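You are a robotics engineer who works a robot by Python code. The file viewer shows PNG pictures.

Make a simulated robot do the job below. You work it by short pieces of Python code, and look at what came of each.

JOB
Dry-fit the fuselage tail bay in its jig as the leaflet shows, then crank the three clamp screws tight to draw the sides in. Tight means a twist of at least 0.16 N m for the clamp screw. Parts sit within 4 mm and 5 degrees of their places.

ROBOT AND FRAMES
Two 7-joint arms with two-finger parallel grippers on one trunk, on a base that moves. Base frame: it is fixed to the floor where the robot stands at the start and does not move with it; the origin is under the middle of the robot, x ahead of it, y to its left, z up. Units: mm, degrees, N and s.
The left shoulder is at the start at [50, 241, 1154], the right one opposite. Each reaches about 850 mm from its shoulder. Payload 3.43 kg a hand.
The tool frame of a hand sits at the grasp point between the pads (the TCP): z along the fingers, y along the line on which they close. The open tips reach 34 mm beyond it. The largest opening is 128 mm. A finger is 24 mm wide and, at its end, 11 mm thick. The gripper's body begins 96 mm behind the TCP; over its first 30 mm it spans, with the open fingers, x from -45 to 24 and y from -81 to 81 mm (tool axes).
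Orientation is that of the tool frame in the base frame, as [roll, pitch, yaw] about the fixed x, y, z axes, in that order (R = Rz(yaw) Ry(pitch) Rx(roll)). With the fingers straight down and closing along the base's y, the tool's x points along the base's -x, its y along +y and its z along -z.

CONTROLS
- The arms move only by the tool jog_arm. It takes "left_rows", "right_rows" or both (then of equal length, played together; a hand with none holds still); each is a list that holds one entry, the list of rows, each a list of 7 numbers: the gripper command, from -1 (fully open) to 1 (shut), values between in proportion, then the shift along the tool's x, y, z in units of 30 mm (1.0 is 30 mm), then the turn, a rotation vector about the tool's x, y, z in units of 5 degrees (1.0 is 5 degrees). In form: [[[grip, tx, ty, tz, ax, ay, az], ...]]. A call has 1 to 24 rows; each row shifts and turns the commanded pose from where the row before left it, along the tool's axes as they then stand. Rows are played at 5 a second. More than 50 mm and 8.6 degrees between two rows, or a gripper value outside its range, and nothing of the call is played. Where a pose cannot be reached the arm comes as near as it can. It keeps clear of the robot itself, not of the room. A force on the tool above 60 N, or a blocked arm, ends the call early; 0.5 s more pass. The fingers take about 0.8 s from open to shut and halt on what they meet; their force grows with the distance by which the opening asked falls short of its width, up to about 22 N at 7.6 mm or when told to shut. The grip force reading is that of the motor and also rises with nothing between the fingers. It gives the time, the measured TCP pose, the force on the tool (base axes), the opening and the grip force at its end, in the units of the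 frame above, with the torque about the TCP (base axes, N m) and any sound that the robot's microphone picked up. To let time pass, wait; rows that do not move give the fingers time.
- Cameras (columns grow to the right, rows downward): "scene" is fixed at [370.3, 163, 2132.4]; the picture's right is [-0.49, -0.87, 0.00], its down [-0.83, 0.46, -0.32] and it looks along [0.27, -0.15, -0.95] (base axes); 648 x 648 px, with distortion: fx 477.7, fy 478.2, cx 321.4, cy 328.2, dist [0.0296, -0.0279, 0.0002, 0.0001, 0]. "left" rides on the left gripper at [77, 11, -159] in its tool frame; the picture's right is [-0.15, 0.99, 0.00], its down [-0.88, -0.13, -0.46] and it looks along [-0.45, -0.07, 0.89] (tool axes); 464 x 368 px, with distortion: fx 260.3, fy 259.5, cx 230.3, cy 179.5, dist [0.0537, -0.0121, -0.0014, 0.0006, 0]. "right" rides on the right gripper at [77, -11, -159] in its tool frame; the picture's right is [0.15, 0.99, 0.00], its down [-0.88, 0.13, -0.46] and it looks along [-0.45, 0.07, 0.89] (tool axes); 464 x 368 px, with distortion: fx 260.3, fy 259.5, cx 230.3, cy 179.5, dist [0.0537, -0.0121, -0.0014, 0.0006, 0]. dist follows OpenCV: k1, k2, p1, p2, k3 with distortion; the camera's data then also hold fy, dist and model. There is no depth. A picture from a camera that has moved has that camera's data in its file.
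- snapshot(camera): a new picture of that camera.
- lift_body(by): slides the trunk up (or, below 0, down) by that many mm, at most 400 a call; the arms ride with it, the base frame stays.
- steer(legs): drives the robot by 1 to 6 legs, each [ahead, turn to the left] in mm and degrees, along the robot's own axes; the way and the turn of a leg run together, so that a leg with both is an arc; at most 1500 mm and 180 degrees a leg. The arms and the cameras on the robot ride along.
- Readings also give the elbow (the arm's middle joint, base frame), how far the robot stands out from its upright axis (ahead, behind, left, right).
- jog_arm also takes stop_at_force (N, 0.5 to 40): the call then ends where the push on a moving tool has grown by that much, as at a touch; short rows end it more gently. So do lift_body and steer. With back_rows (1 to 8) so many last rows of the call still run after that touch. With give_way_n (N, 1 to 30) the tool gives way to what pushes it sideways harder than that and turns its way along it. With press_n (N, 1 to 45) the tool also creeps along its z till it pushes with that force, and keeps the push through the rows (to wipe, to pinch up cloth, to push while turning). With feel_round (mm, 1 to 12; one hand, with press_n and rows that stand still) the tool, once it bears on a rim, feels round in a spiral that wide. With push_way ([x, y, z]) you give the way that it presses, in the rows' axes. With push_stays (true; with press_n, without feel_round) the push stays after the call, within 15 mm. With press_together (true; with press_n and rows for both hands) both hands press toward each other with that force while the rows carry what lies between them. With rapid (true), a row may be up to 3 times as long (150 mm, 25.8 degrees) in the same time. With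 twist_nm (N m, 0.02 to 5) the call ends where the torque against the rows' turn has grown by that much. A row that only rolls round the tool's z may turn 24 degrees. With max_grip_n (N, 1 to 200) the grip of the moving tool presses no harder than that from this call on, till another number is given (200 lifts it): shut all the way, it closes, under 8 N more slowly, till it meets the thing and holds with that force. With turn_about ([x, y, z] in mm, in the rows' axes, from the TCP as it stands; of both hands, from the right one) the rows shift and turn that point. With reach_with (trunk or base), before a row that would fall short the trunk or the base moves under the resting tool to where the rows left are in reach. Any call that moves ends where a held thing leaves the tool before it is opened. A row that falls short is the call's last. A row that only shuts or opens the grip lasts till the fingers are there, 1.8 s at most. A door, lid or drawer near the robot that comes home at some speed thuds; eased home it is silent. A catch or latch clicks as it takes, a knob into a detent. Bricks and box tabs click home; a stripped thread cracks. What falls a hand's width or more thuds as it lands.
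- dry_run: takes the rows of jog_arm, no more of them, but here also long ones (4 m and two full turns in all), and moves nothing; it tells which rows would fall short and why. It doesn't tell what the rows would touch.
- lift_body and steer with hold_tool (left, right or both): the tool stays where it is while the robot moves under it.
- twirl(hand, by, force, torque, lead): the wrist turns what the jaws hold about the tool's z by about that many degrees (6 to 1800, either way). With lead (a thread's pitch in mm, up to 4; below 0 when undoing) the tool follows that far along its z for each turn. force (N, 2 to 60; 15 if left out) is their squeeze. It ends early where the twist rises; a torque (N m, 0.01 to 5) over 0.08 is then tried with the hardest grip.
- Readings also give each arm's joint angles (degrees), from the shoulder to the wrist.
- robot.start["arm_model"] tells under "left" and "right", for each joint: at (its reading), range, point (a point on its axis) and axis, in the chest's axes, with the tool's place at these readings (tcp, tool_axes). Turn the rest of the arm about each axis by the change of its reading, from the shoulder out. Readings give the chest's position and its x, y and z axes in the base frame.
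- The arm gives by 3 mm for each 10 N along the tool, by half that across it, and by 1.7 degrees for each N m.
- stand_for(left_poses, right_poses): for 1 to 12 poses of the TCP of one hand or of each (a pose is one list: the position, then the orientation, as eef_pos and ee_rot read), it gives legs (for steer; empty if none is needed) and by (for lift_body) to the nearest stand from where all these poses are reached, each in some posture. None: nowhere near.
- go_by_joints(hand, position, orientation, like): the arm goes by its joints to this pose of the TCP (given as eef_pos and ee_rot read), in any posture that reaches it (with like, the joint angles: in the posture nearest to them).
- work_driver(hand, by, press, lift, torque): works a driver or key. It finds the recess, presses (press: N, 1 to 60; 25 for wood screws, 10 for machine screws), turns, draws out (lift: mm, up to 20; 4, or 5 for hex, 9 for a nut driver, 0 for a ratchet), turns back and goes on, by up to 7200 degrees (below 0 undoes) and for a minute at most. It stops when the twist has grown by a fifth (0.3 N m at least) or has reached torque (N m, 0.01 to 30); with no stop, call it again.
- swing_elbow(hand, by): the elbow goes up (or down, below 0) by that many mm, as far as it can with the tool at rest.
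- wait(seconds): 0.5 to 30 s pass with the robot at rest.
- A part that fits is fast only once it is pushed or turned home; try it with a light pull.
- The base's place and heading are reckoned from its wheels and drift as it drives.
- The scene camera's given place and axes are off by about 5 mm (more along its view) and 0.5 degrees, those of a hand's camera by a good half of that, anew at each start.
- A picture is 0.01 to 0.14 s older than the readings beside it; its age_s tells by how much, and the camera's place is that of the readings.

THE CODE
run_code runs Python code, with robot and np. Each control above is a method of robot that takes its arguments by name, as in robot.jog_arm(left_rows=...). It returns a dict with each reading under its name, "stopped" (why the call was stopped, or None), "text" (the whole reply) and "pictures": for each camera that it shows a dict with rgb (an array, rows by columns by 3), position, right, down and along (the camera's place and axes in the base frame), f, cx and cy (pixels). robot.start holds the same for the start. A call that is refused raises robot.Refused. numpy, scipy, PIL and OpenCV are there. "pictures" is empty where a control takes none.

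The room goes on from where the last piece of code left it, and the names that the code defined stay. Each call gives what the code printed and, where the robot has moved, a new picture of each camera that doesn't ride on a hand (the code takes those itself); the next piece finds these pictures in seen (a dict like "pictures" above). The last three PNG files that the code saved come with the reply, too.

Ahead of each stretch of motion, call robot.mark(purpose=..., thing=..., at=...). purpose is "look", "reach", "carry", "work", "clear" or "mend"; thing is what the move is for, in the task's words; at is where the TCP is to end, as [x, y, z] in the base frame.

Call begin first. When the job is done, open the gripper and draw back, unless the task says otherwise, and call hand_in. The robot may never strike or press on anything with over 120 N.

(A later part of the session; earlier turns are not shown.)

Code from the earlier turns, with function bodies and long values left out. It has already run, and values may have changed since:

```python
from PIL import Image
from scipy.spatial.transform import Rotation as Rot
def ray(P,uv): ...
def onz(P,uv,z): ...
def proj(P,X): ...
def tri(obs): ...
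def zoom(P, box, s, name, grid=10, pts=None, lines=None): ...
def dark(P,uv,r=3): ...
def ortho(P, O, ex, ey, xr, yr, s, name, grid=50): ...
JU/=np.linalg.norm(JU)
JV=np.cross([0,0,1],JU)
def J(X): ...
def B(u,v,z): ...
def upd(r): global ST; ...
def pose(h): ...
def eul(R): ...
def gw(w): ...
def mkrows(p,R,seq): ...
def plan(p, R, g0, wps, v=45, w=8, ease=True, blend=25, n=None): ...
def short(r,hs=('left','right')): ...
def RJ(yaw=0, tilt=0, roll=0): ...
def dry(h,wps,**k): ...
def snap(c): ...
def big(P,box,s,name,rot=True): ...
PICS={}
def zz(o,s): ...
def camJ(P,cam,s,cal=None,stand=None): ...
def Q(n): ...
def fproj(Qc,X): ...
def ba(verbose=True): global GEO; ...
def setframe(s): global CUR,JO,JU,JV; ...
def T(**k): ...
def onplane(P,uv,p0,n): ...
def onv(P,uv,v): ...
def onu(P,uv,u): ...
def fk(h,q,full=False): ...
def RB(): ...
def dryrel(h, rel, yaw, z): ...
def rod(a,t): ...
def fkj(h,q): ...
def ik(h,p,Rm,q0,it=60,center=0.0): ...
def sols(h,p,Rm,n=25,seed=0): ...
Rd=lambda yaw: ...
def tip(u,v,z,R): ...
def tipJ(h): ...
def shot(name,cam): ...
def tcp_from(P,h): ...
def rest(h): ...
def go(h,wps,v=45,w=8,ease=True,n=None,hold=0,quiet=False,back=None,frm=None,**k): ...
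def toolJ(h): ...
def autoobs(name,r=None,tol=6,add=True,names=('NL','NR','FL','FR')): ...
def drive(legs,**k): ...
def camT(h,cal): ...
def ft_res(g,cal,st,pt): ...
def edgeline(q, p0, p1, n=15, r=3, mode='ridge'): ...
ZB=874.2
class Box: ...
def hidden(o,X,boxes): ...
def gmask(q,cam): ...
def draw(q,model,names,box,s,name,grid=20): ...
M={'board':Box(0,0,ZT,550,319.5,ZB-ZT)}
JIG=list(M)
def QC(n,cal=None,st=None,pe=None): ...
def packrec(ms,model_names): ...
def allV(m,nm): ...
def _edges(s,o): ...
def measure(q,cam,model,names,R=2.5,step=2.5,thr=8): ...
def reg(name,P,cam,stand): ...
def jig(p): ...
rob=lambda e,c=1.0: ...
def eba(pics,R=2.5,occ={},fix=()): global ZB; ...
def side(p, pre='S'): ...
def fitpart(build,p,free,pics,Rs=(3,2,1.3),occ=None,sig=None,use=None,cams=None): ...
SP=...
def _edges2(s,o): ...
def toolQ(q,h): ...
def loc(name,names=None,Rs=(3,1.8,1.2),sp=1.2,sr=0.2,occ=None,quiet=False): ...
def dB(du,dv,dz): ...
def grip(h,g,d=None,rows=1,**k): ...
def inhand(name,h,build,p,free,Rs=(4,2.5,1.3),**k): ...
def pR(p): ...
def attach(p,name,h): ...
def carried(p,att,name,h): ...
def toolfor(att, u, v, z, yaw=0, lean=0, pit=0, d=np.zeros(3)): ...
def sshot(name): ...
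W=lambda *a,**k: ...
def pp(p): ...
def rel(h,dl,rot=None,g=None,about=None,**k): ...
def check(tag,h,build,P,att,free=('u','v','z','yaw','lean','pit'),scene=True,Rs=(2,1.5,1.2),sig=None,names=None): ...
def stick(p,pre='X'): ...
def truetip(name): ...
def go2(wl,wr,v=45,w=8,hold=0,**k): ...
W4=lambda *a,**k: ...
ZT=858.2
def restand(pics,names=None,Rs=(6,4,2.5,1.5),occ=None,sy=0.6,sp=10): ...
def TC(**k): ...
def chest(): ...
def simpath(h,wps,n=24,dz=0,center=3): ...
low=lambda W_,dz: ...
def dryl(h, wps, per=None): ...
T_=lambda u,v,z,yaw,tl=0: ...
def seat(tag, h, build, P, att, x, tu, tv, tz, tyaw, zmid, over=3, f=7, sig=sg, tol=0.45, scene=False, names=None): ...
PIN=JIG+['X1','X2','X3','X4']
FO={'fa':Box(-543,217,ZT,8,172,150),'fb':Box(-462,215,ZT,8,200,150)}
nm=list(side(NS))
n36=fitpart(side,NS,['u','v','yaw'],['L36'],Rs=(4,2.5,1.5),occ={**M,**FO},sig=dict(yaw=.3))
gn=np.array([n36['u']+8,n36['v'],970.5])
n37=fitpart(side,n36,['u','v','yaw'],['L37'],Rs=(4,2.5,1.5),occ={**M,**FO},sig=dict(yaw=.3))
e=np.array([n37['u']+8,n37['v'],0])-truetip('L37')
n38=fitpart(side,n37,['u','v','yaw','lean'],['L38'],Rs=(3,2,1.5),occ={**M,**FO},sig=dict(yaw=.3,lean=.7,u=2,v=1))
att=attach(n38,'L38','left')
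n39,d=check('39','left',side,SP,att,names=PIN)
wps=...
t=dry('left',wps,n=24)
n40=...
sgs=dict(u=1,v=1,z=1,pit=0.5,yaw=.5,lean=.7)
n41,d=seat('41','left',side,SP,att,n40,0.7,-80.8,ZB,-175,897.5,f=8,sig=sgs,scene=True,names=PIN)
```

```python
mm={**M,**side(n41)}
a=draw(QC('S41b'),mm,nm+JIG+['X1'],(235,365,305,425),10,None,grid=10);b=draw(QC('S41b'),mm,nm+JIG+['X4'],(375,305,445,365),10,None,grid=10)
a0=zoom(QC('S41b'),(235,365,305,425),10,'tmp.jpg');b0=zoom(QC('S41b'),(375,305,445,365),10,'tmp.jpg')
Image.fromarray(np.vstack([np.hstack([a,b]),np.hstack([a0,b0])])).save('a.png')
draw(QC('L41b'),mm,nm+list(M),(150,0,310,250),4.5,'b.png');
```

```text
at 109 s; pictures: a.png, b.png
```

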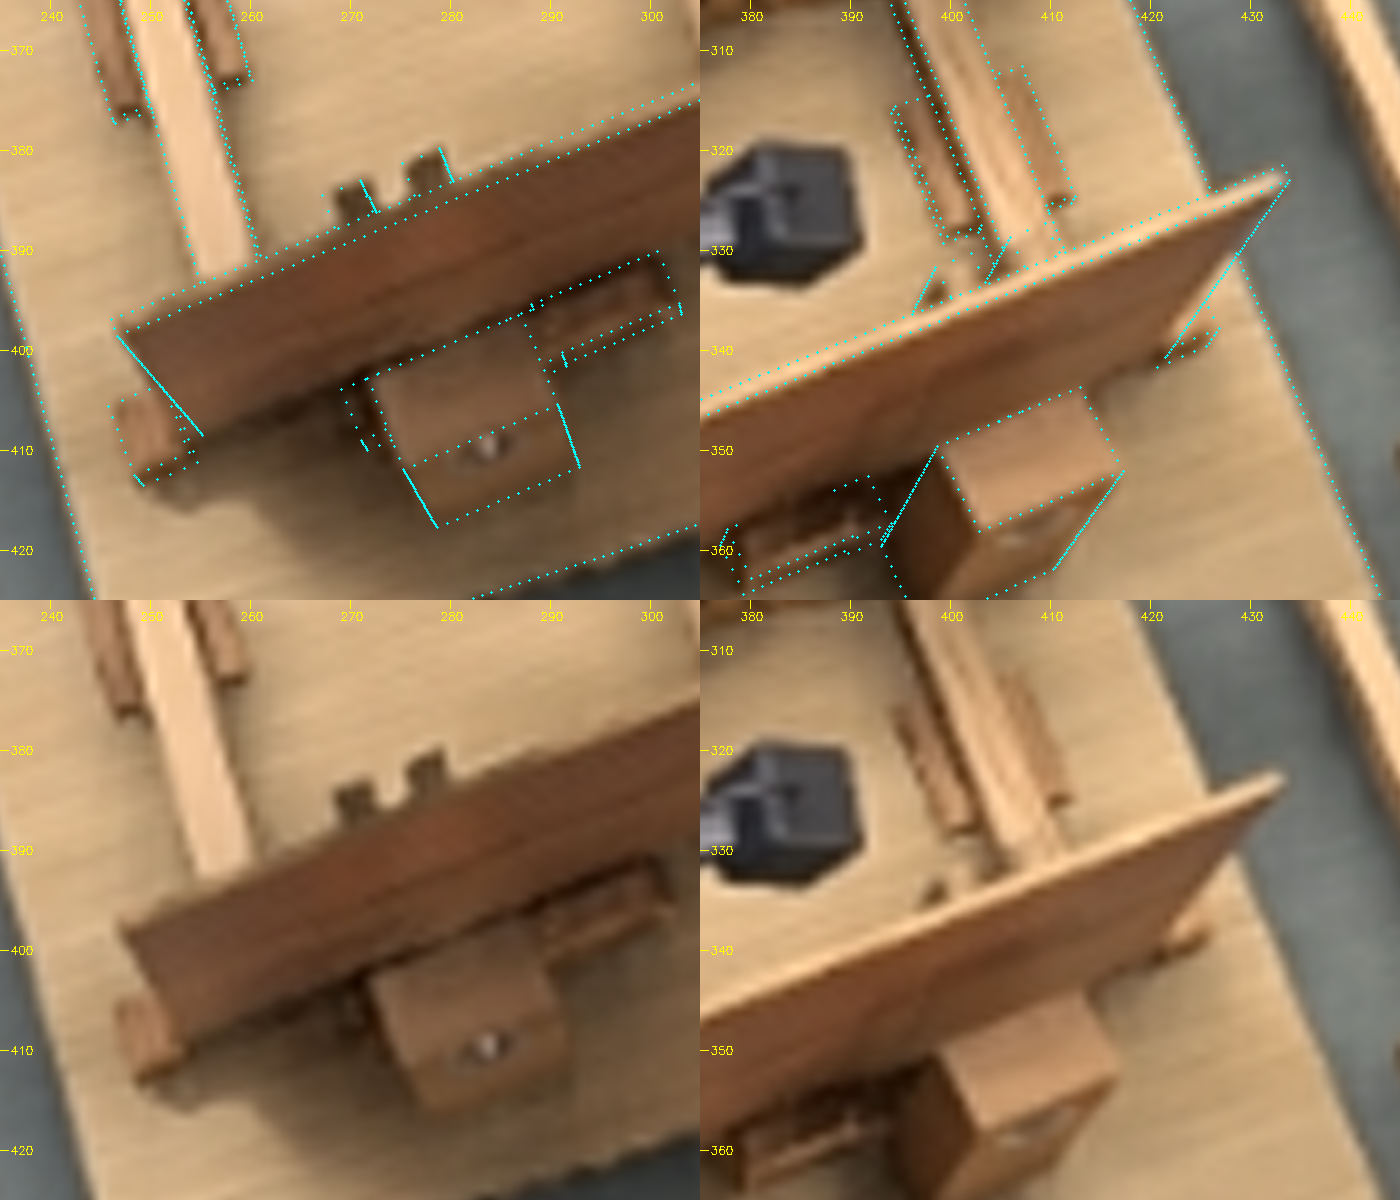

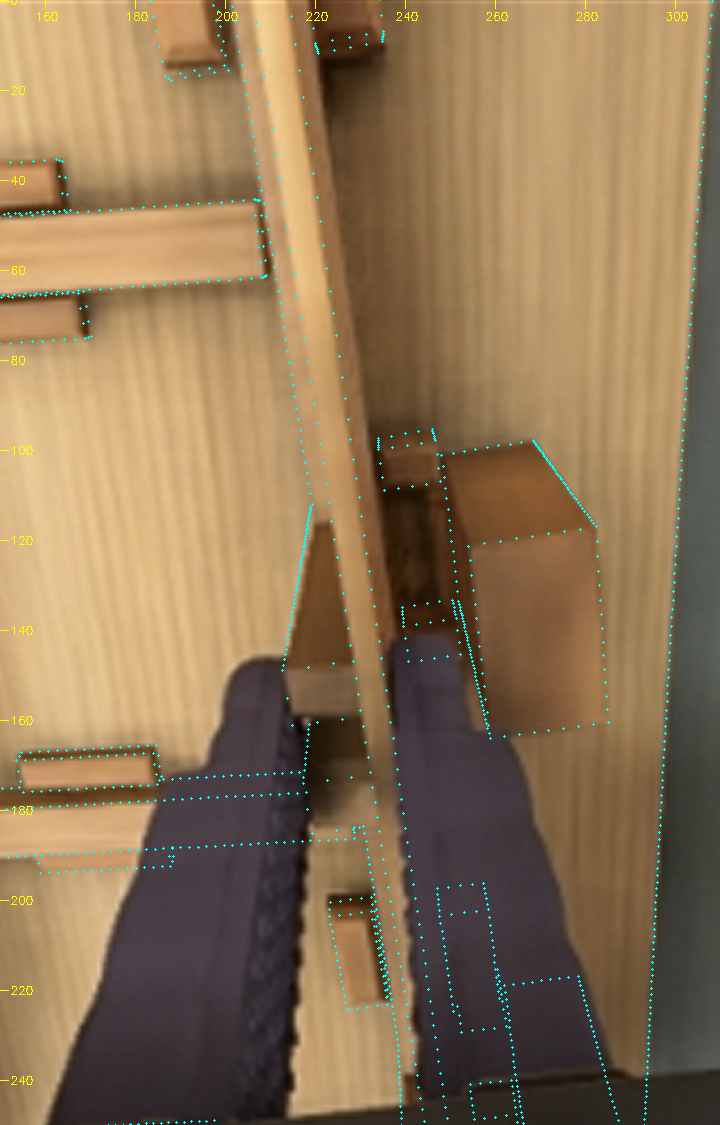

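```python
for pit0,u0_ in((-2,-1),(-2.5,-2)):
    n42=fitpart(side,{**n41,'pit':pit0,'u':u0_},['u','v','z','yaw','lean','pit'],['L41b','S41b'],Rs=(2.5,2,1.5,1.2),sig=dict(u=3,v=1,z=1,pit=1.5,yaw=.5,lean=.7))
mm={**M,**side(n42)};V=mm['Sp'].geo();print(V[:4]);print(mm['Sl'].geo()[:4])
a=draw(QC('S41b'),mm,nm+JIG+['X1'],(235,365,305,425),10,None,grid=10);b=draw(QC('S41b'),mm,nm+JIG+['X4'],(375,305,445,365),10,None,grid=10)
Image.fromarray(np.hstack([a,b])).save('a.png')
print(M['nsL'].geo()[:4],M['nsR'].geo()[:4])
```

```text
{'L41b': (67, 0.21), 'S41b': (115, 0.07)}
u=-2.40(0.89) v=-80.87(0.27) z=884.62(0.80) yaw=-175.29(0.09) lean=-0.56(0.12) pit=-2.00(0.45)
{'L41b': (65, 0.19), 'S41b': (116, 0.08)}
u=-2.52(0.90) v=-80.90(0.27) z=884.60(0.80) yaw=-175.26(0.09) lean=-0.56(0.12) pit=-2.18(0.45)
[[ 236.14  -56.96  875.51]
 [-241.86  -96.74  893.78]
 [-241.52 -100.79  893.74]
 [ 236.48  -61.01  875.47]]
[[ 235.17  -45.2   875.62]
 [-242.83  -84.98  893.89]
 [-241.86  -96.74  893.78]
 [ 236.14  -56.96  875.51]]
[[-255.31 -105.18  875.7 ]
 [-240.37 -103.88  875.7 ]
 [-242.06  -84.56  875.7 ]
 [-257.    -85.87  875.7 ]] [[242.06 -61.7  875.7 ]
 [257.   -60.39 875.7 ]
 [255.31 -41.08 875.7 ]
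 [240.37 -42.38 875.7 ]]
at 109 s; pictures: a.png
```

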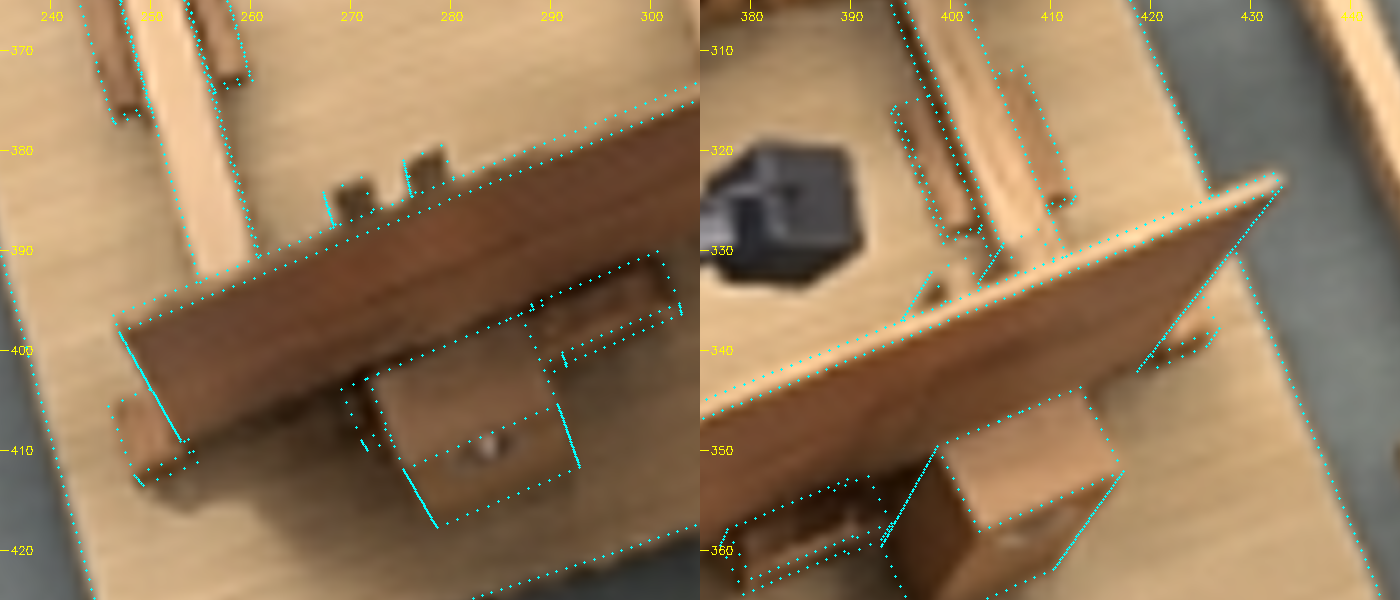

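```python
def partwps(h,name,att,poses):
    tp,tR=toolQ(QC(name),h);p,R=tcp_from(PICS[name][0],h);Mj=np.array([JU,JV,[0,0,1]]);out=[]
    for a in poses:
        R2=pR(dict(yaw=a[3],lean=a[4] if len(a)>4 else 0,pit=a[5] if len(a)>5 else 0))@att[1].T;p2=np.array(a[:3],float)-R2@att[0]
        out.append((p+Mj.T@(p2-tp),Rot.from_matrix(Mj.T@R2@tR.T@Mj)*R))
    return out
robot.mark(purpose='mend',thing='near side panel',at=list(tip(0,-72,989,RJ(95))))
att=attach(n42,'L41b','left')
r=go('left',partwps('left','L41b',att,[(1.6,-80.7,885.6,-175,0,-2.1)]),v=1.5,ease=False,stop_at_force=6)
n43,d=check('43','left',side,SP,att,names=PIN,sig=dict(u=2,v=1,z=1,pit=1,yaw=.5,lean=.7))
mm={**M,**side(n43)};print(mm['Sp'].geo()[:4])
```

```text
t=109.9 stopped=None
 left J=[  -0.52  -70.39 1034.6 ] rot=[179.8, -0.3, -94.6] F=[-0.1, 0.8, -2.1] T=[0.01, -0.02, 0.01] w=15.6 gf=22.6 q=[89.0, 25.1, -78.9, 67.5, -94.9, 99.1, 22.4] 
  tip [  -0.26  -71.83 1000.77] err [-2.36 -0.6   0.93] rot [0.46 0.37 0.21] settle [ 0.04 -1.33  0.17] cmd-meas before [0. 0. 0.]
   ["left joints allow a turn about the tool's z of: [190.0, -150.0]"]
L43 n 471 med 0.23 true tip [  1.98 -72.43 999.36] true-reckoned [ 2.23 -0.6  -1.42] rot [-0.11 -0.21  0.06]
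carried u=-1.45 v=-81.32 z=885.11 yaw=-174.83 lean=0.35 pit=-2.50
{'L43': (69, 0.2), 'S43': (123, 0.08)}
u=-1.38(0.80) v=-81.32(0.26) z=885.06(0.76) yaw=-174.83(0.09) lean=0.34(0.11) pit=-2.43(0.39)
[[ 237.07  -55.74  874.86]
 [-240.56  -98.81  895.2 ]
 [-240.2  -102.86  895.23]
 [ 237.43  -59.78  874.88]]
at 110 s; pictures: scene
```

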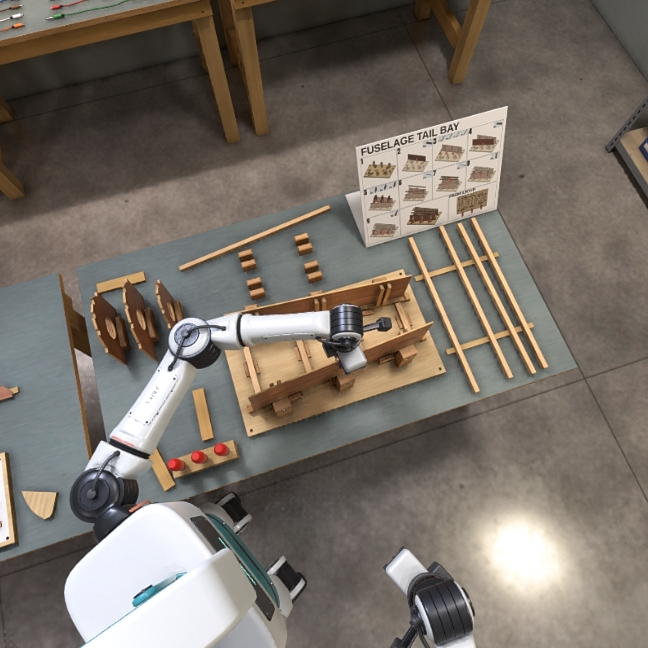

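```python
att=attach(n43,'L43','left')
r=go('left',partwps('left','L43',att,[(1.4,-80.9,886.5,-175,0.1,-2.2)]),v=1.5,ease=False,stop_at_force=5)
n44,d=check('44','left',side,SP,att,names=PIN,sig=dict(u=2,v=1,z=1,pit=1,yaw=.5,lean=.7))
mm={**M,**side(n44)};print(mm['Sp'].geo()[:4])
a=draw(QC('S44'),mm,nm+JIG+['X1'],(235,365,305,425),10,None,grid=10);b=draw(QC('S44'),mm,nm+JIG+['X4'],(375,305,445,365),10,None,grid=10)
Image.fromarray(np.hstack([a,b])).save('a.png')
```

```text
t=110.8 stopped=None
 left J=[   2.2   -72.66 1034.2 ] rot=[-179.9, -0.2, -94.6] F=[-1.0, 2.1, -2.4] T=[0.3, -0.02, -0.02] w=15.6 gf=22.3 q=[89.2, 24.5, -79.1, 66.8, -95.1, 99.3, 22.2] 
  tip [  2.15 -72.2  999.6 ] err [ 0.18 -0.28 -2.67] rot [ 0.27 -0.09  0.19] settle [-0.23  0.39 -0.6 ] cmd-meas before [ 2.36  0.6  -0.93]
   ["left joints allow a turn about the tool's z of: [190.0, -150.0]"]
L44 n 471 med 0.21 true tip [   3.9   -72.81 1000.  ] true-reckoned [ 1.75 -0.61  0.41] rot [-0.11 -0.16  0.03]
carried u=0.29 v=-81.11 z=885.67 yaw=-174.84 lean=0.04 pit=-2.53
{'L44': (69, 0.2), 'S44': (118, 0.08)}
u=0.43(0.82) v=-81.14(0.26) z=885.78(0.75) yaw=-174.84(0.09) lean=0.07(0.11) pit=-2.57(0.40)
[[ 238.85  -55.55  875.  ]
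 [-238.73  -98.63  896.55]
 [-238.36 -102.67  896.55]
 [ 239.22  -59.6   875.  ]]
at 111 s; pictures: scene, a.png
```

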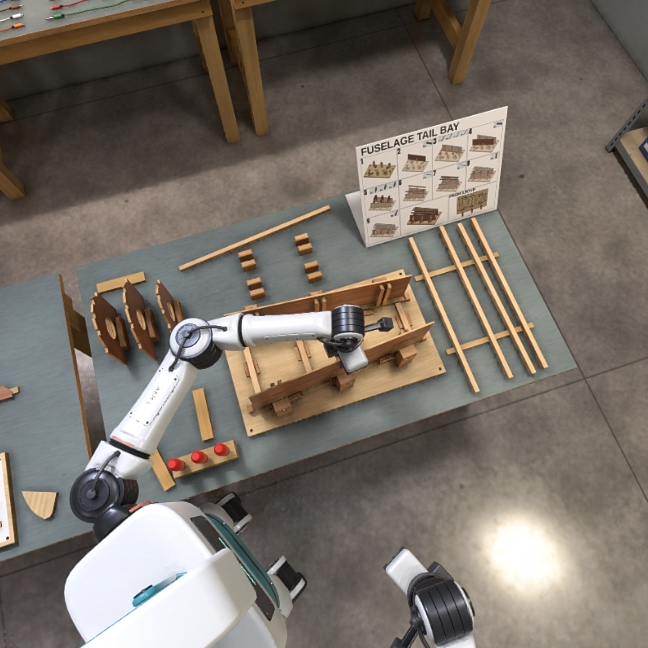

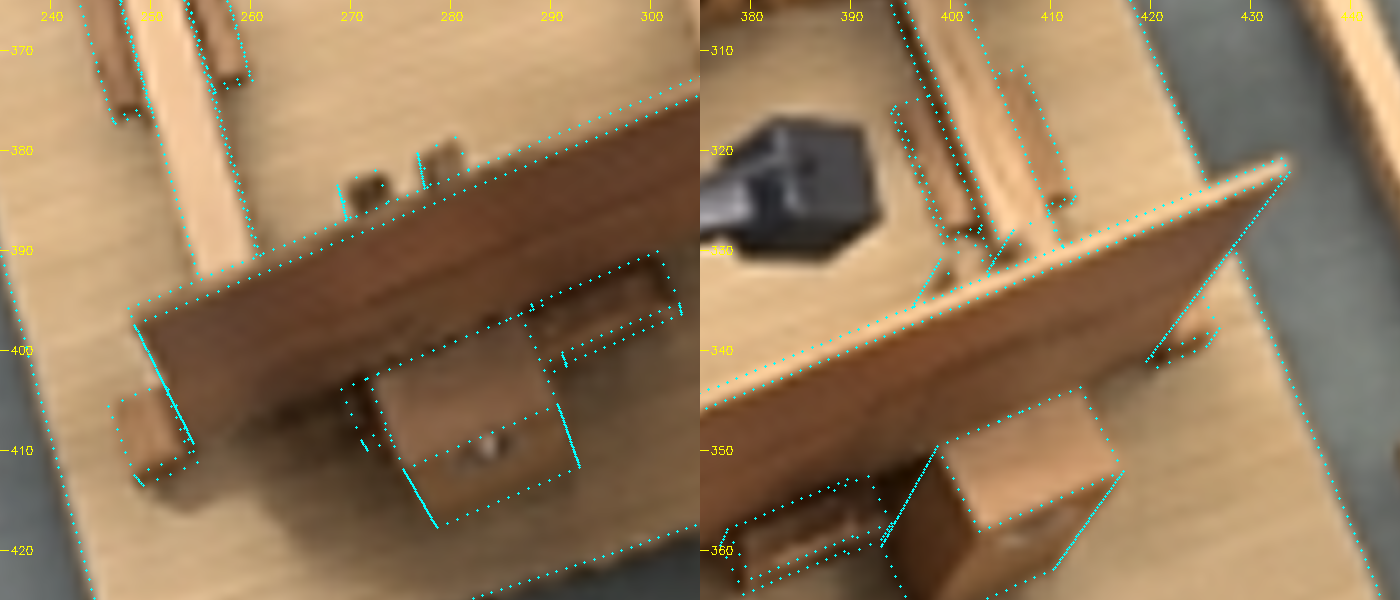

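```python
att=attach(n44,'L44','left')
r=go('left',partwps('left','L44',att,[(0.3,-80.9,880.9,-175,0,-1.2),(0.3,-80.9,876,-175,0,0.1),(0.3,-80.9,873,-175,0,0.1)]),v=2.5,ease=False,stop_at_force=7)
n45,d=check('45','left',side,SP,att,names=PIN,sig=dict(u=2,v=1,z=1,pit=1,yaw=.5,lean=.7))
mm={**M,**side(n45)};print(mm['Sp'].geo()[:4])
a=draw(QC('S45'),mm,nm+JIG+['X1'],(235,365,305,425),10,None,grid=10);b=draw(QC('S45'),mm,nm+JIG+['X4'],(375,305,445,365),10,None,grid=10)
Image.fromarray(np.hstack([a,b])).save('a.png')
```

```text
t=112.4 stopped=None
 left J=[  -3.39  -72.   1025.4 ] rot=[179.9, -2.7, -94.9] F=[0.2, 0.3, 2.0] T=[0.11, -0.01, -0.03] w=15.6 gf=21.7 q=[87.5, 28.1, -78.8, 73.0, -96.2, 96.3, 24.3] 
  tip [ -2.75 -70.82 990.99] err [0.58 1.91 4.1 ] rot [ 0.16  0.22 -0.31] settle [-1.04  1.08 -0.45] cmd-meas before [-0.18  0.28  2.67]
   ["left joints allow a turn about the tool's z of: [190.0, -150.0]"]
L45 n 486 med 0.21 true tip [ -0.86 -72.34 989.85] true-reckoned [ 1.89 -1.52 -1.14] rot [-0.13 -0.19  0.12]
carried u=0.72 v=-80.57 z=875.57 yaw=-175.21 lean=0.25 pit=-0.02
{'L45': (73, 0.2), 'S45': (119, 0.07)}
u=0.02(0.81) v=-80.59(0.25) z=875.33(0.77) yaw=-175.15(0.09) lean=0.23(0.11) pit=-0.17(0.40)
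[[ 238.82  -56.25  874.6 ]
 [-239.46  -96.84  876.03]
 [-239.12 -100.89  876.04]
 [ 239.16  -60.3   874.61]]
at 112 s; pictures: scene, a.png
```

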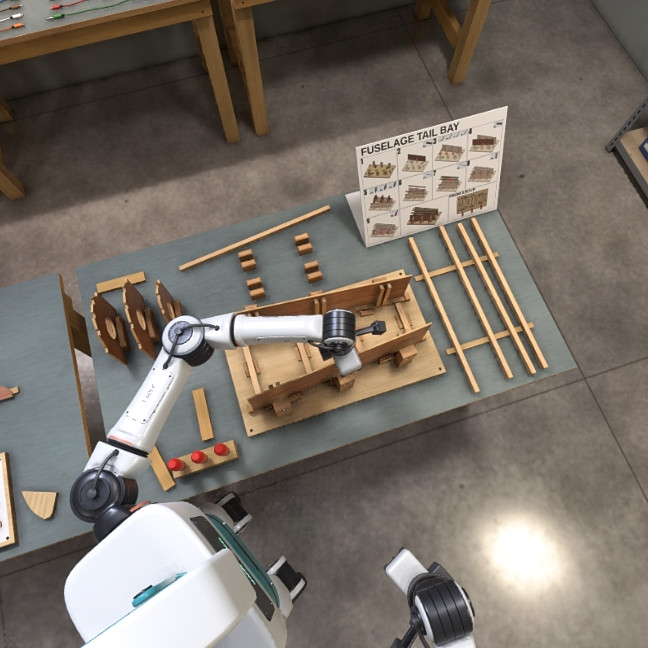

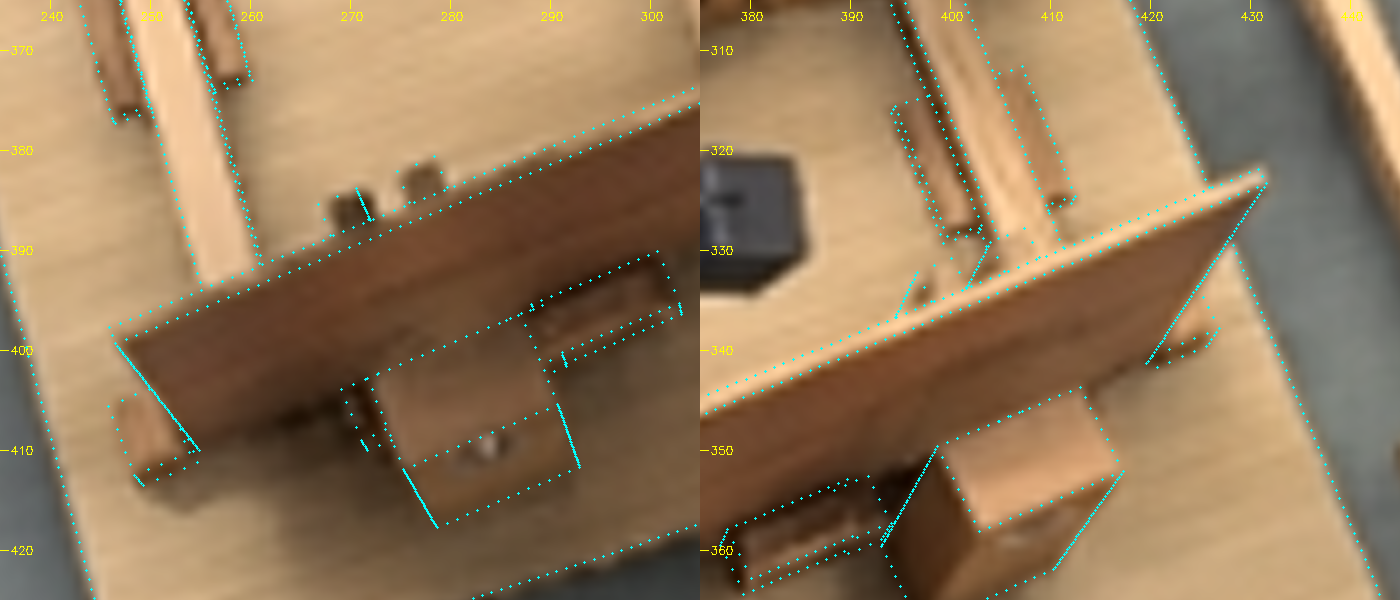

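```python
robot.mark(purpose='clear',thing='near side panel',at=list(tip(-10,-65,1060,RJ(90))))
grip('left',gw(30),d=(0,0,0.8))
NSf={**n45,'z':ZB,'pit':0,'lean':0,'u':0.5};M.update(side(NSf,'N'))
restand(['L35','L40','L43','L45'],names=PIN,Rs=(3,2,1.5))
for n in('L35','L36','L39'): autoobs(n);loc(n,names=PIN)
ims=[ortho(QC('L36'),[-385.5,0,0],[0,1,0],[0,0,1],(130,300),(845,1050),4.3,None,grid=10),ortho(QC('L34'),[-378,0,0],[0,1,0],[0,0,1],(130,300),(845,1050),4.3,None,grid=10)]
Image.fromarray(np.hstack(ims)).save('a.png')
zoom(QC('L36'),(20,125,240,280),6.5,'b.png');zoom(QC('L34'),(330,70,464,245),6.5,'c.png');
```

```text
t=113.8 stopped=None
 left J=[  -5.07  -71.67 1022.9 ] rot=[-179.8, -3.1, -94.9] F=[-0.3, -0.9, 0.5] T=[0.01, 0.01, -0.03] w=29.8 gf=0.0 q=[87.3, 28.4, -78.9, 73.8, -96.6, 95.9, 24.7] tip [ -3.25 -71.4  988.95]
restand [ 1.9  -0.8  -0.01] base [-447.7 -468.3   24.8]
L35 [('FL', 0.95, array([ 1.85, -0.73]))]
L35 n 279 med 0.45 true tip [-472.7    65.74 1067.1 ] true-reckoned [-0.08  0.99 -1.51] rot [0.08 0.17 0.09]
L36 [('FL', 0.95, array([ 2.64, -0.08]))]
L36 n 24 med 0.57 true tip [-584.8    94.14 1033.8 ] true-reckoned [-0.93  0.1  -0.41] rot [-0.03  0.13  0.1 ]
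L39 [('FL', 0.93, array([1.39, 0.43]))]
L39 n 26 med 0.70 true tip [-587.19   96.71 1042.78] true-reckoned [-0.37 -0.24 -0.28] rot [-0.06  0.06  0.05]
at 114 s; pictures: scene, a.png, b.png, c.png
```

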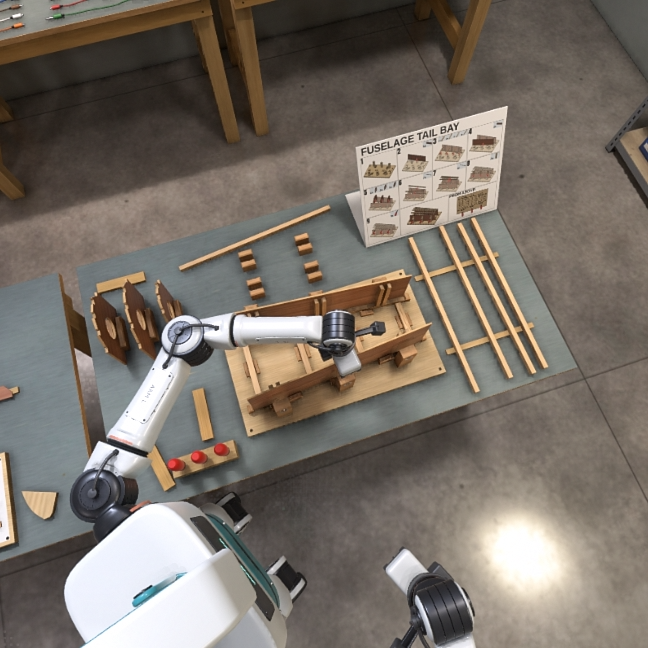

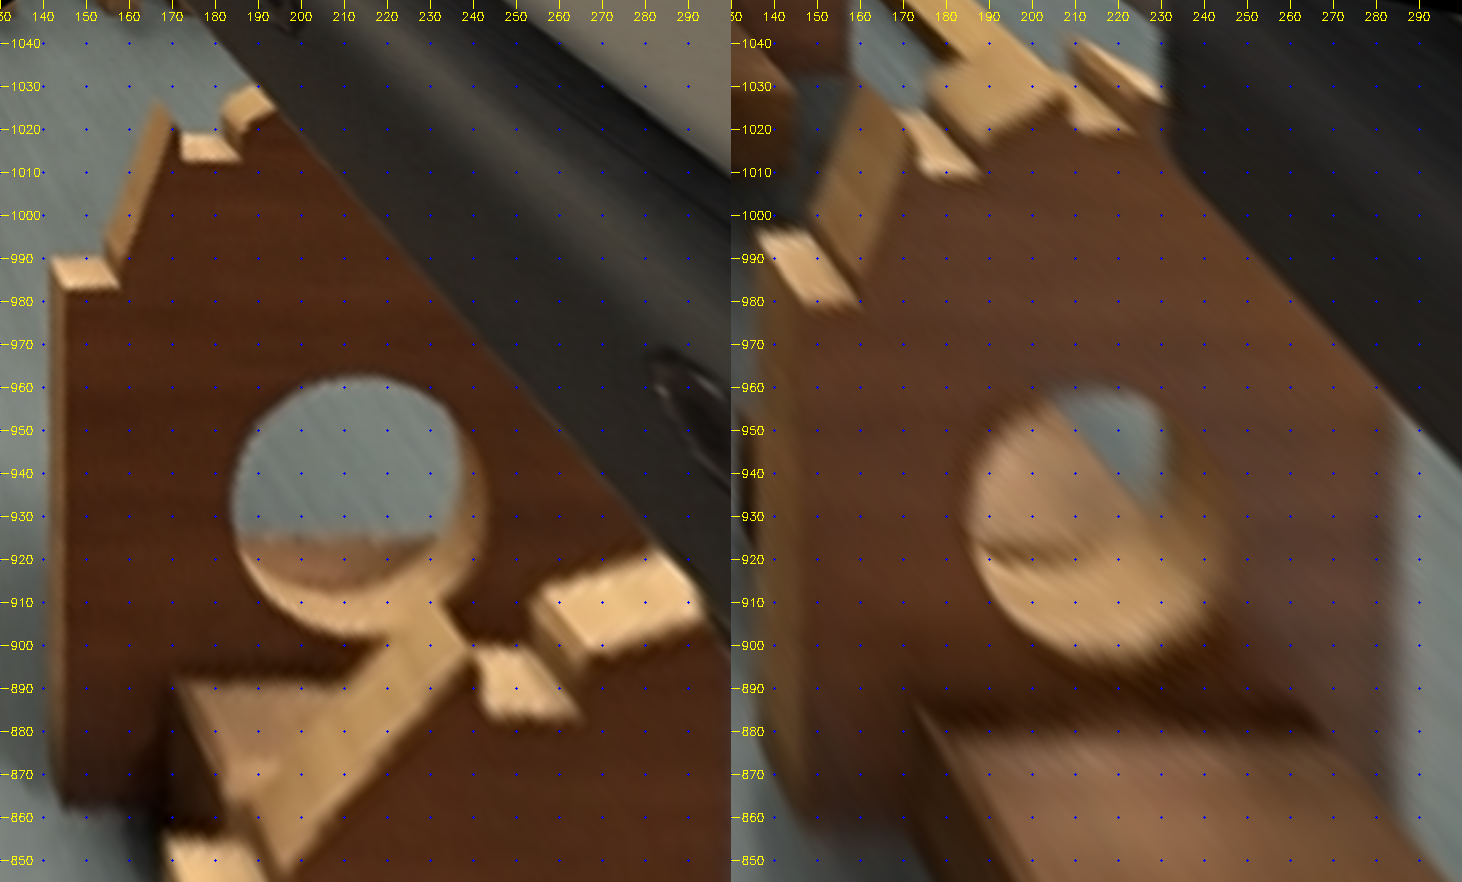

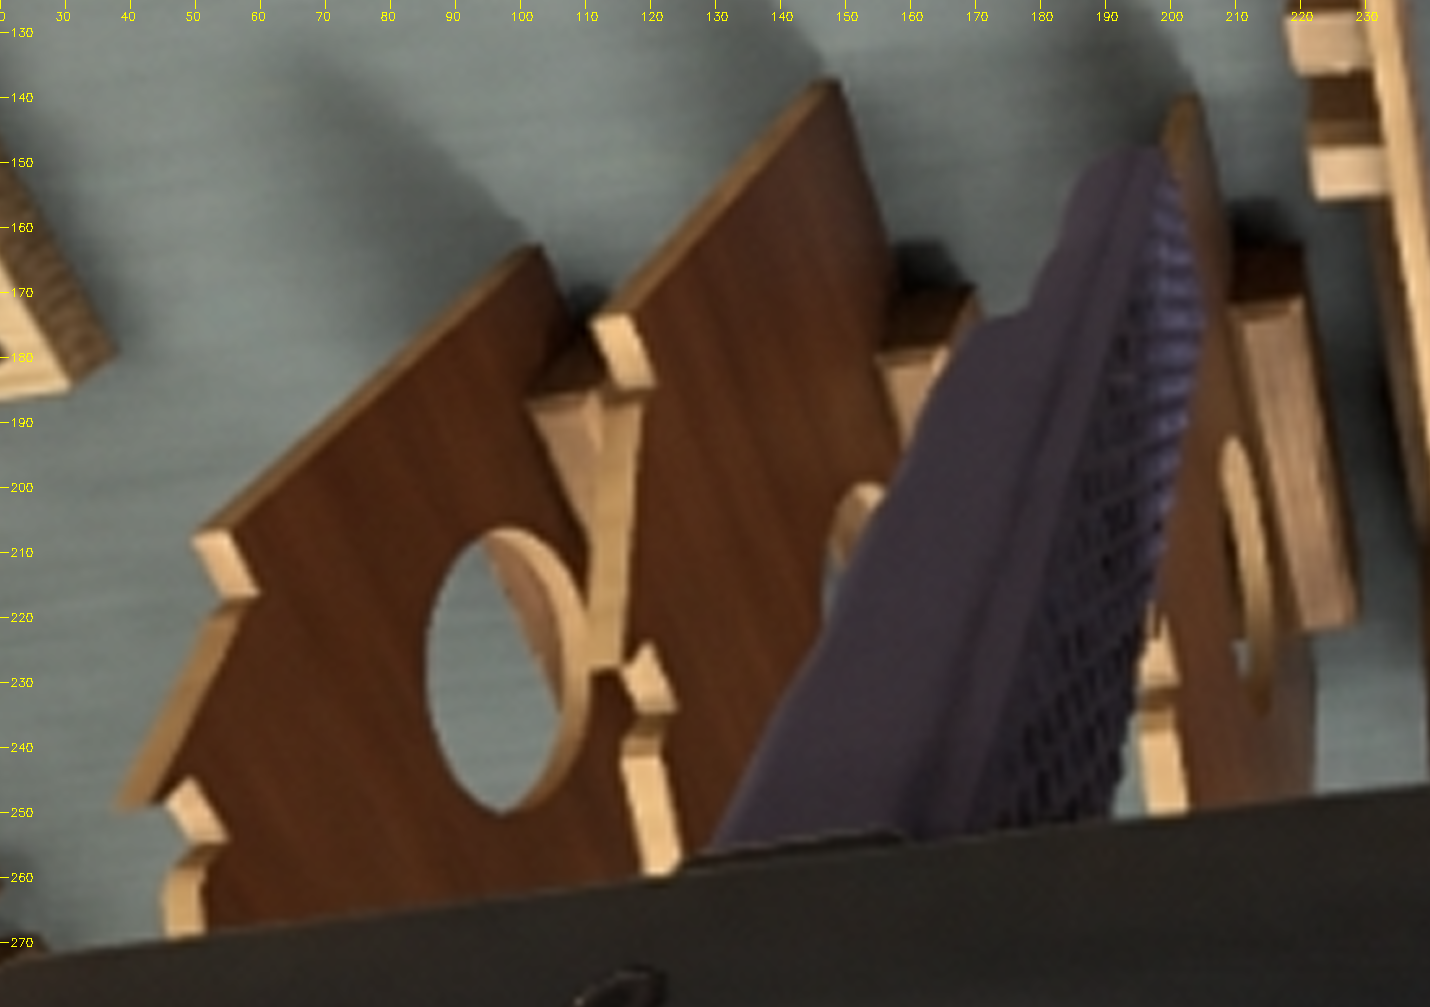

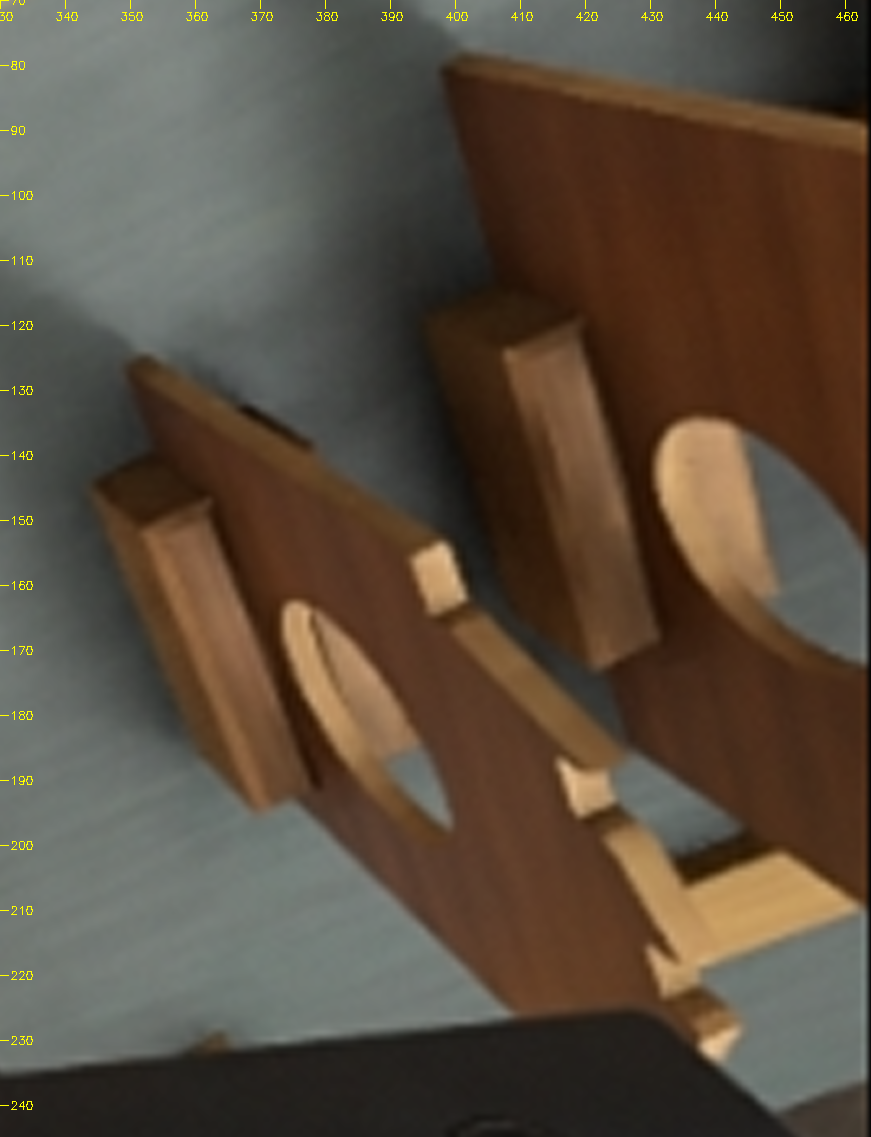

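```python
from scipy.spatial import ConvexHull
class Hull:
    def __init__(s,V): h=ConvexHull(V);E=np.unique(h.equations.round(6),axis=0);s.N=E[:,:3];s.D=-E[:,3]
    def planes(s): return s.N,s.D
class Prism:
    # outline (x,z) counter-clockwise, thickness along local y
    def __init__(s,poly,t,c,R,pieces):
        s.poly=np.array(poly,float);s.t=t;s.c=np.array(c,float);s.R=R;s.pc=pieces;s.pol={};s._h=None
    def lift(s,P):
        P=np.array(P,float);return np.vstack([np.c_[P[:,0],np.full(len(P),y),P[:,1]] for y in(-s.t/2,s.t/2)])@s.R.T+s.c
    def geo(s): return s.lift(s.poly)
    def parts(s):
        if s._h is None: s._h=[Hull(s.lift(P)) for P in s.pc]
        return s._h
    def edges(s,o):
        ol=s.R.T@(o-s.c);n=len(s.poly);fa=[ol[1]<-s.t/2,ol[1]>s.t/2];out=[];fr=[]
        for i in range(n):
            a,b=s.poly[i],s.poly[(i+1)%n];fr.append(np.array([b[1]-a[1],a[0]-b[0]])@(ol[[0,2]]-a)>0)
        for i in range(n):
            for k in(0,1):
                if fa[k] or fr[i]: out.append((i+k*n,(i+1)%n+k*n))
            if fr[i] or fr[i-1]: out.append((i,i+n))
        return out
_hid=hidden
def hidden(o,X,boxes):
    L_=[]
    for b in boxes: L_+=b.parts() if hasattr(b,'parts') else [b]
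    return _hid(o,X,L_)
NV=48
def packrec(ms,model_names):
    idx={n:i for i,n in enumerate(model_names)}
    return np.array([idx[r[0]]*NV+r[1] for r in ms['rec']]),np.array([idx[r[0]]*NV+r[2] for r in ms['rec']]),np.array([r[3] for r in ms['rec']])[:,None]
def allV(m,nm):
    V=np.zeros((len(nm)*NV,3))
    for i,n in enumerate(nm): g=m[n].geo();V[i*NV:i*NV+len(g)]=g
    return V
def former(p,pre='G'):
    w,hs,sw,dn,hm,hc,nw,m=[p[k] for k in('w','hs','sw','dn','hm','hc','nw','m')]
    H=[(w/2,0),(w/2,hs),(w/2-sw,hs),(w/2-sw,hs+dn),(m+nw/2,hm+dn),(m+nw/2,hm),(m-nw/2,hm),(m-nw/2,hm+dn),(nw/2,hc+dn),(nw/2,hc)]
    poly=H+[(-a,b) for a,b in H[::-1]]
    pc=[[(w/2,0),(w/2,hs),(-w/2,hs),(-w/2,0)],[(nw/2,0),(nw/2,hc),(-nw/2,hc),(-nw/2,0)]]
    for sg_ in(1,-1):
        for a,b in((3,4),(5,6),(7,8)): pc.append([(sg_*H[a][0],0),(sg_*H[a][0],H[a][1]),(sg_*H[b][0],H[b][1]),(sg_*H[b][0],0)])
    return {pre:Prism(poly,p['t'],[p['u'],p['v'],p['z']],pR(p),pc)}
G0=dict(z=ZT,yaw=90,lean=0,pit=0,t=6,hs=121,sw=13,dn=6,hm=151.5,hc=162,nw=14)
Gc=dict(G0,u=-381,v=215,w=140,m=35);Gb=dict(G0,u=-462,v=215,w=200,m=50);Ga=dict(G0,u=-543,v=215,w=170,m=42.5)
HB={'hb%d%d'%(i,k):Box(u+k*13,215,ZT,16,80,35) for i,u in enumerate((-381,-462,-543)) for k in(-1,1)}
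def occF(*g):
    o={**M,**HB}
    for i,x in enumerate(g): o.update(former(x,'O%d'%i))
    return o
Gc=fitpart(former,Gc,['u','v','yaw','lean','w','t','hs','sw','dn','hm','hc','nw','m'],['L34','L36','L39','S28'],occ=occF(Ga,Gb),Rs=(3,2,1.3),sig=dict(lean=1,yaw=1))
for k in('t','hs','sw','dn','hm','hc','nw'): Ga[k]=Gb[k]=Gc[k]
Gb=fitpart(former,Gb,['u','v','yaw','lean','w','t','hs','sw','hm','hc','nw','m'],['L34','L35','L36','L39','S28'],occ=occF(Ga,Gc),Rs=(3,2,1.3),sig=dict(lean=1,yaw=1))
Ga=fitpart(former,Ga,['u','v','yaw','lean','w','hs','hm','hc','m'],['L36','L39','S28'],occ=occF(Gb,Gc),Rs=(3,2,1.3),sig=dict(lean=1,yaw=1))
mm=occF(Ga,Gb,Gc)
draw(QC('L36'),mm,['O0','O1','O2'],(20,125,240,280),6.5,'b.png');draw(QC('S28'),mm,['O0','O1','O2'],(80,270,200,375),9,'a.png');
```

```text
{'L34': (106, 0.09), 'L36': (99, 0.08), 'L39': (100, 0.11), 'S28': (40, 0.17)}
u=-380.77(0.32) v=215.16(0.47) yaw=90.00(0.17) lean=0.06(0.13) w=138.29(0.95) t=6.23(0.20) hs=122.96(0.34) sw=13.72(0.54) dn=7.75(0.61) hm=152.86(0.32) hc=164.66(1.22) nw=15.07(0.76) m=35.54(0.62)
{'L34': (80, 0.33), 'L35': (106, 0.3), 'L36': (106, 0.2), 'L39': (109, 0.18), 'S28': (65, 0.19)}
u=-461.62(0.33) v=215.82(0.57) yaw=90.16(0.15) lean=0.45(0.13) w=199.22(1.12) t=6.35(0.16) hs=122.57(0.48) sw=13.21(0.48) hm=152.74(0.41) hc=164.46(0.95) nw=15.48(0.81) m=50.41(0.70)
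{'L36': (36, 0.09), 'L39': (35, 0.17), 'S28': (54, 0.1)}
u=-540.72(0.35) v=215.26(0.65) yaw=89.88(0.19) lean=0.01(0.17) w=168.28(1.39) hs=122.45(2.54) hm=152.88(1.21) hc=164.01(2.50) m=43.44(1.33)
at 114 s; pictures: b.png, a.png
```

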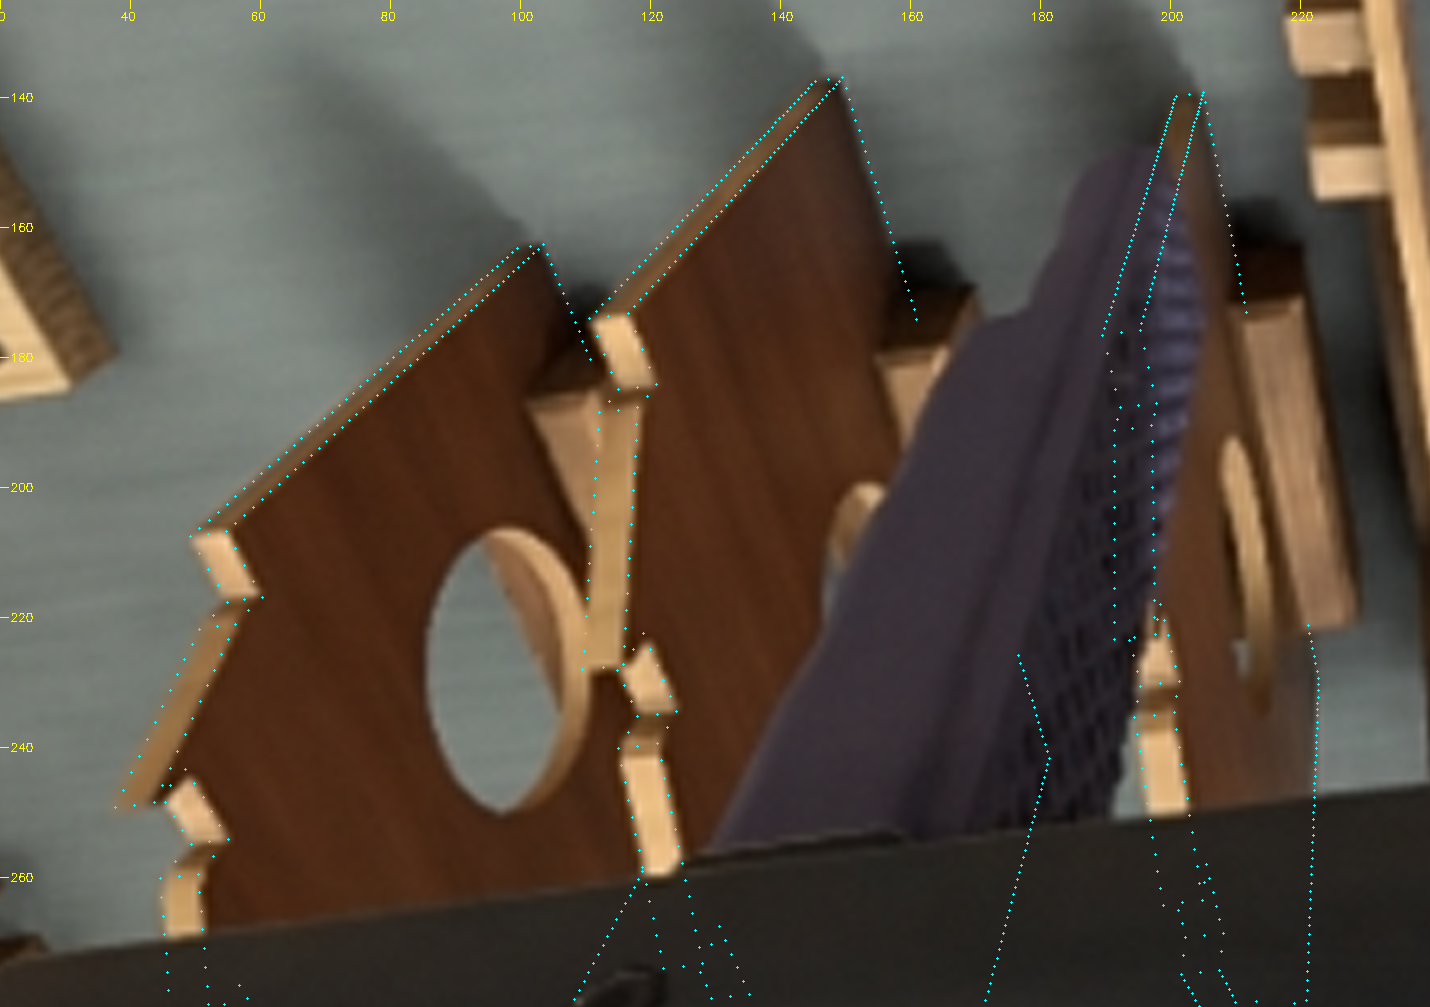

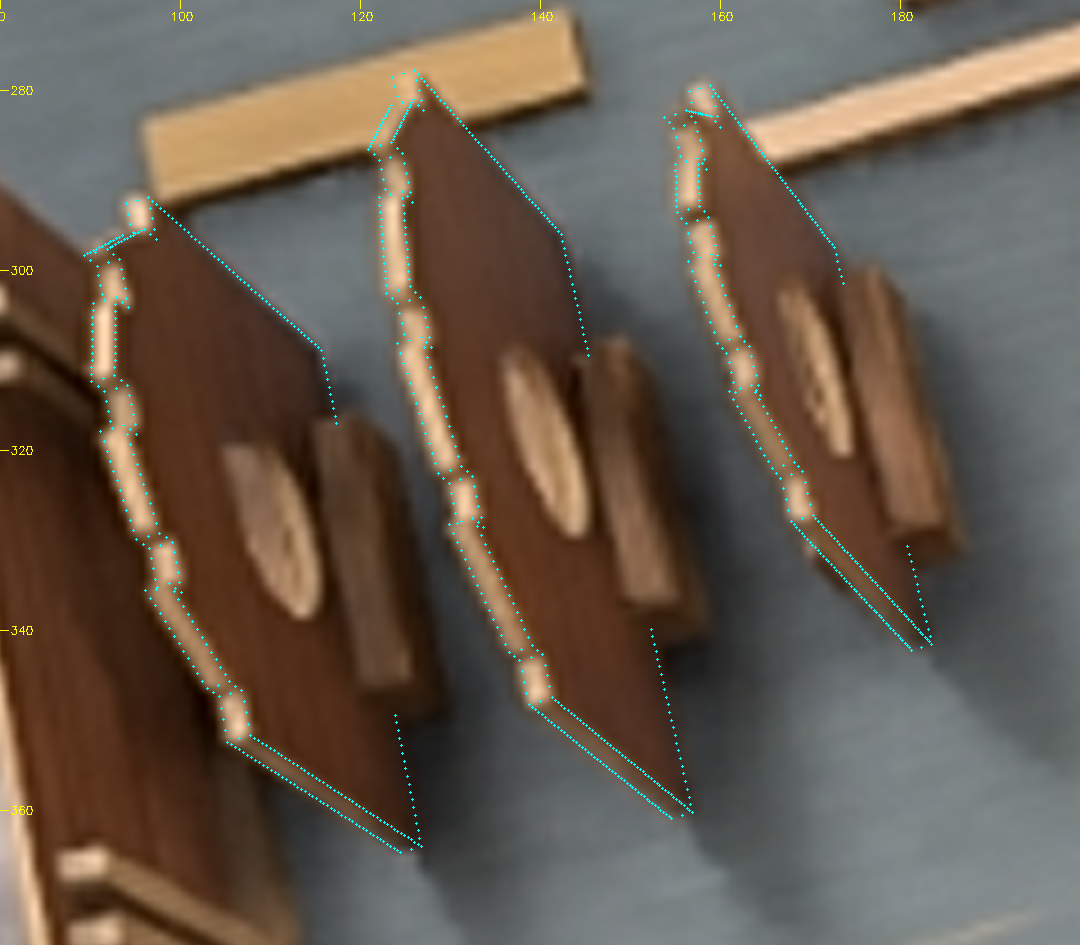

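```python
for g,w_ in((Ga,168.5),(Gb,198.6),(Gc,138.5)): g.update(w=w_,t=6.1,hs=122.7,sw=13.3,dn=7.3,hm=152.8,hc=164.3,nw=15.2,m=w_/4+0.9,lean=0,yaw=90)
p,R=rest('left')
A=[(p+dB(-3,0,62),R),T_(-150,-20,1055,65),T_(-340,70,1052,25),T_(-440,185,1065,3),T_(-461.5,215.5,1050,0)+(gw(32),)]
rest_=[T_(-461.5,215.5,992,0),T_(-461.5,215.5,1040,0),T_(-455,30,1045,0),T_(-330,10,1050,0),T_(-275,10,1172,0),T_(-170,9,1172,0),T_(-170,9,1025,0)]
t=dryl('left',A+rest_,per=1);print(t);t2=dry('left',A,n=24);print(t2)
if t.startswith('every') and t2.startswith('every'):
    robot.mark(purpose='reach',thing='widest former',at=list(rest_[0][0]))
    go('left',A,v=42)
    shot('L46','left');autoobs('L46');d=loc('L46',names=PIN)
    g46=fitpart(former,Gb,['u','v','yaw','lean','z'],['L46'],occ=occF(Ga,Gc),Rs=(4,2.5,1.3),sig=dict(lean=.5,yaw=.5,z=1))
    draw(QC('L46'),occF(Ga,g46,Gc),['O0','O1','O2']+PIN,(0,0,464,270),3.2,'a.png');
```

```text
every row is in reach
every row is in reach
t=117.6 stopped=None
 left J=[-461.56  213.87 1088.7 ] rot=[179.9, 0.1, 170.4] F=[-0.5, 0.1, 1.3] T=[-0.01, -0.04, -0.01] w=33.8 gf=0.1 q=[85.8, 103.5, -68.4, 91.6, -88.7, 107.5, -126.3] 
  tip [-462.36  214.43 1053.55] err [-0.76 -1.1   3.55] rot [ 0.16 -0.09 -0.08] settle [-0.7   0.52 -1.15] cmd-meas before [ 0.01 -0.5  -3.  ]
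   ["left joints allow a turn about the tool's z of: [40.0, -290.0]"]
L46 [('FL', 0.92, array([ 0.57, -0.28]))]
L46 n 90 med 0.45 true tip [-462.44  214.61 1053.22] true-reckoned [-0.09  0.17 -0.33] rot [0.02 0.04 0.02]
{'L46': (178, 0.19)}
u=-459.75(0.30) v=215.67(0.42) yaw=89.78(0.10) lean=-0.28(0.11) z=858.08(0.87)
at 118 s; pictures: scene, a.png
```

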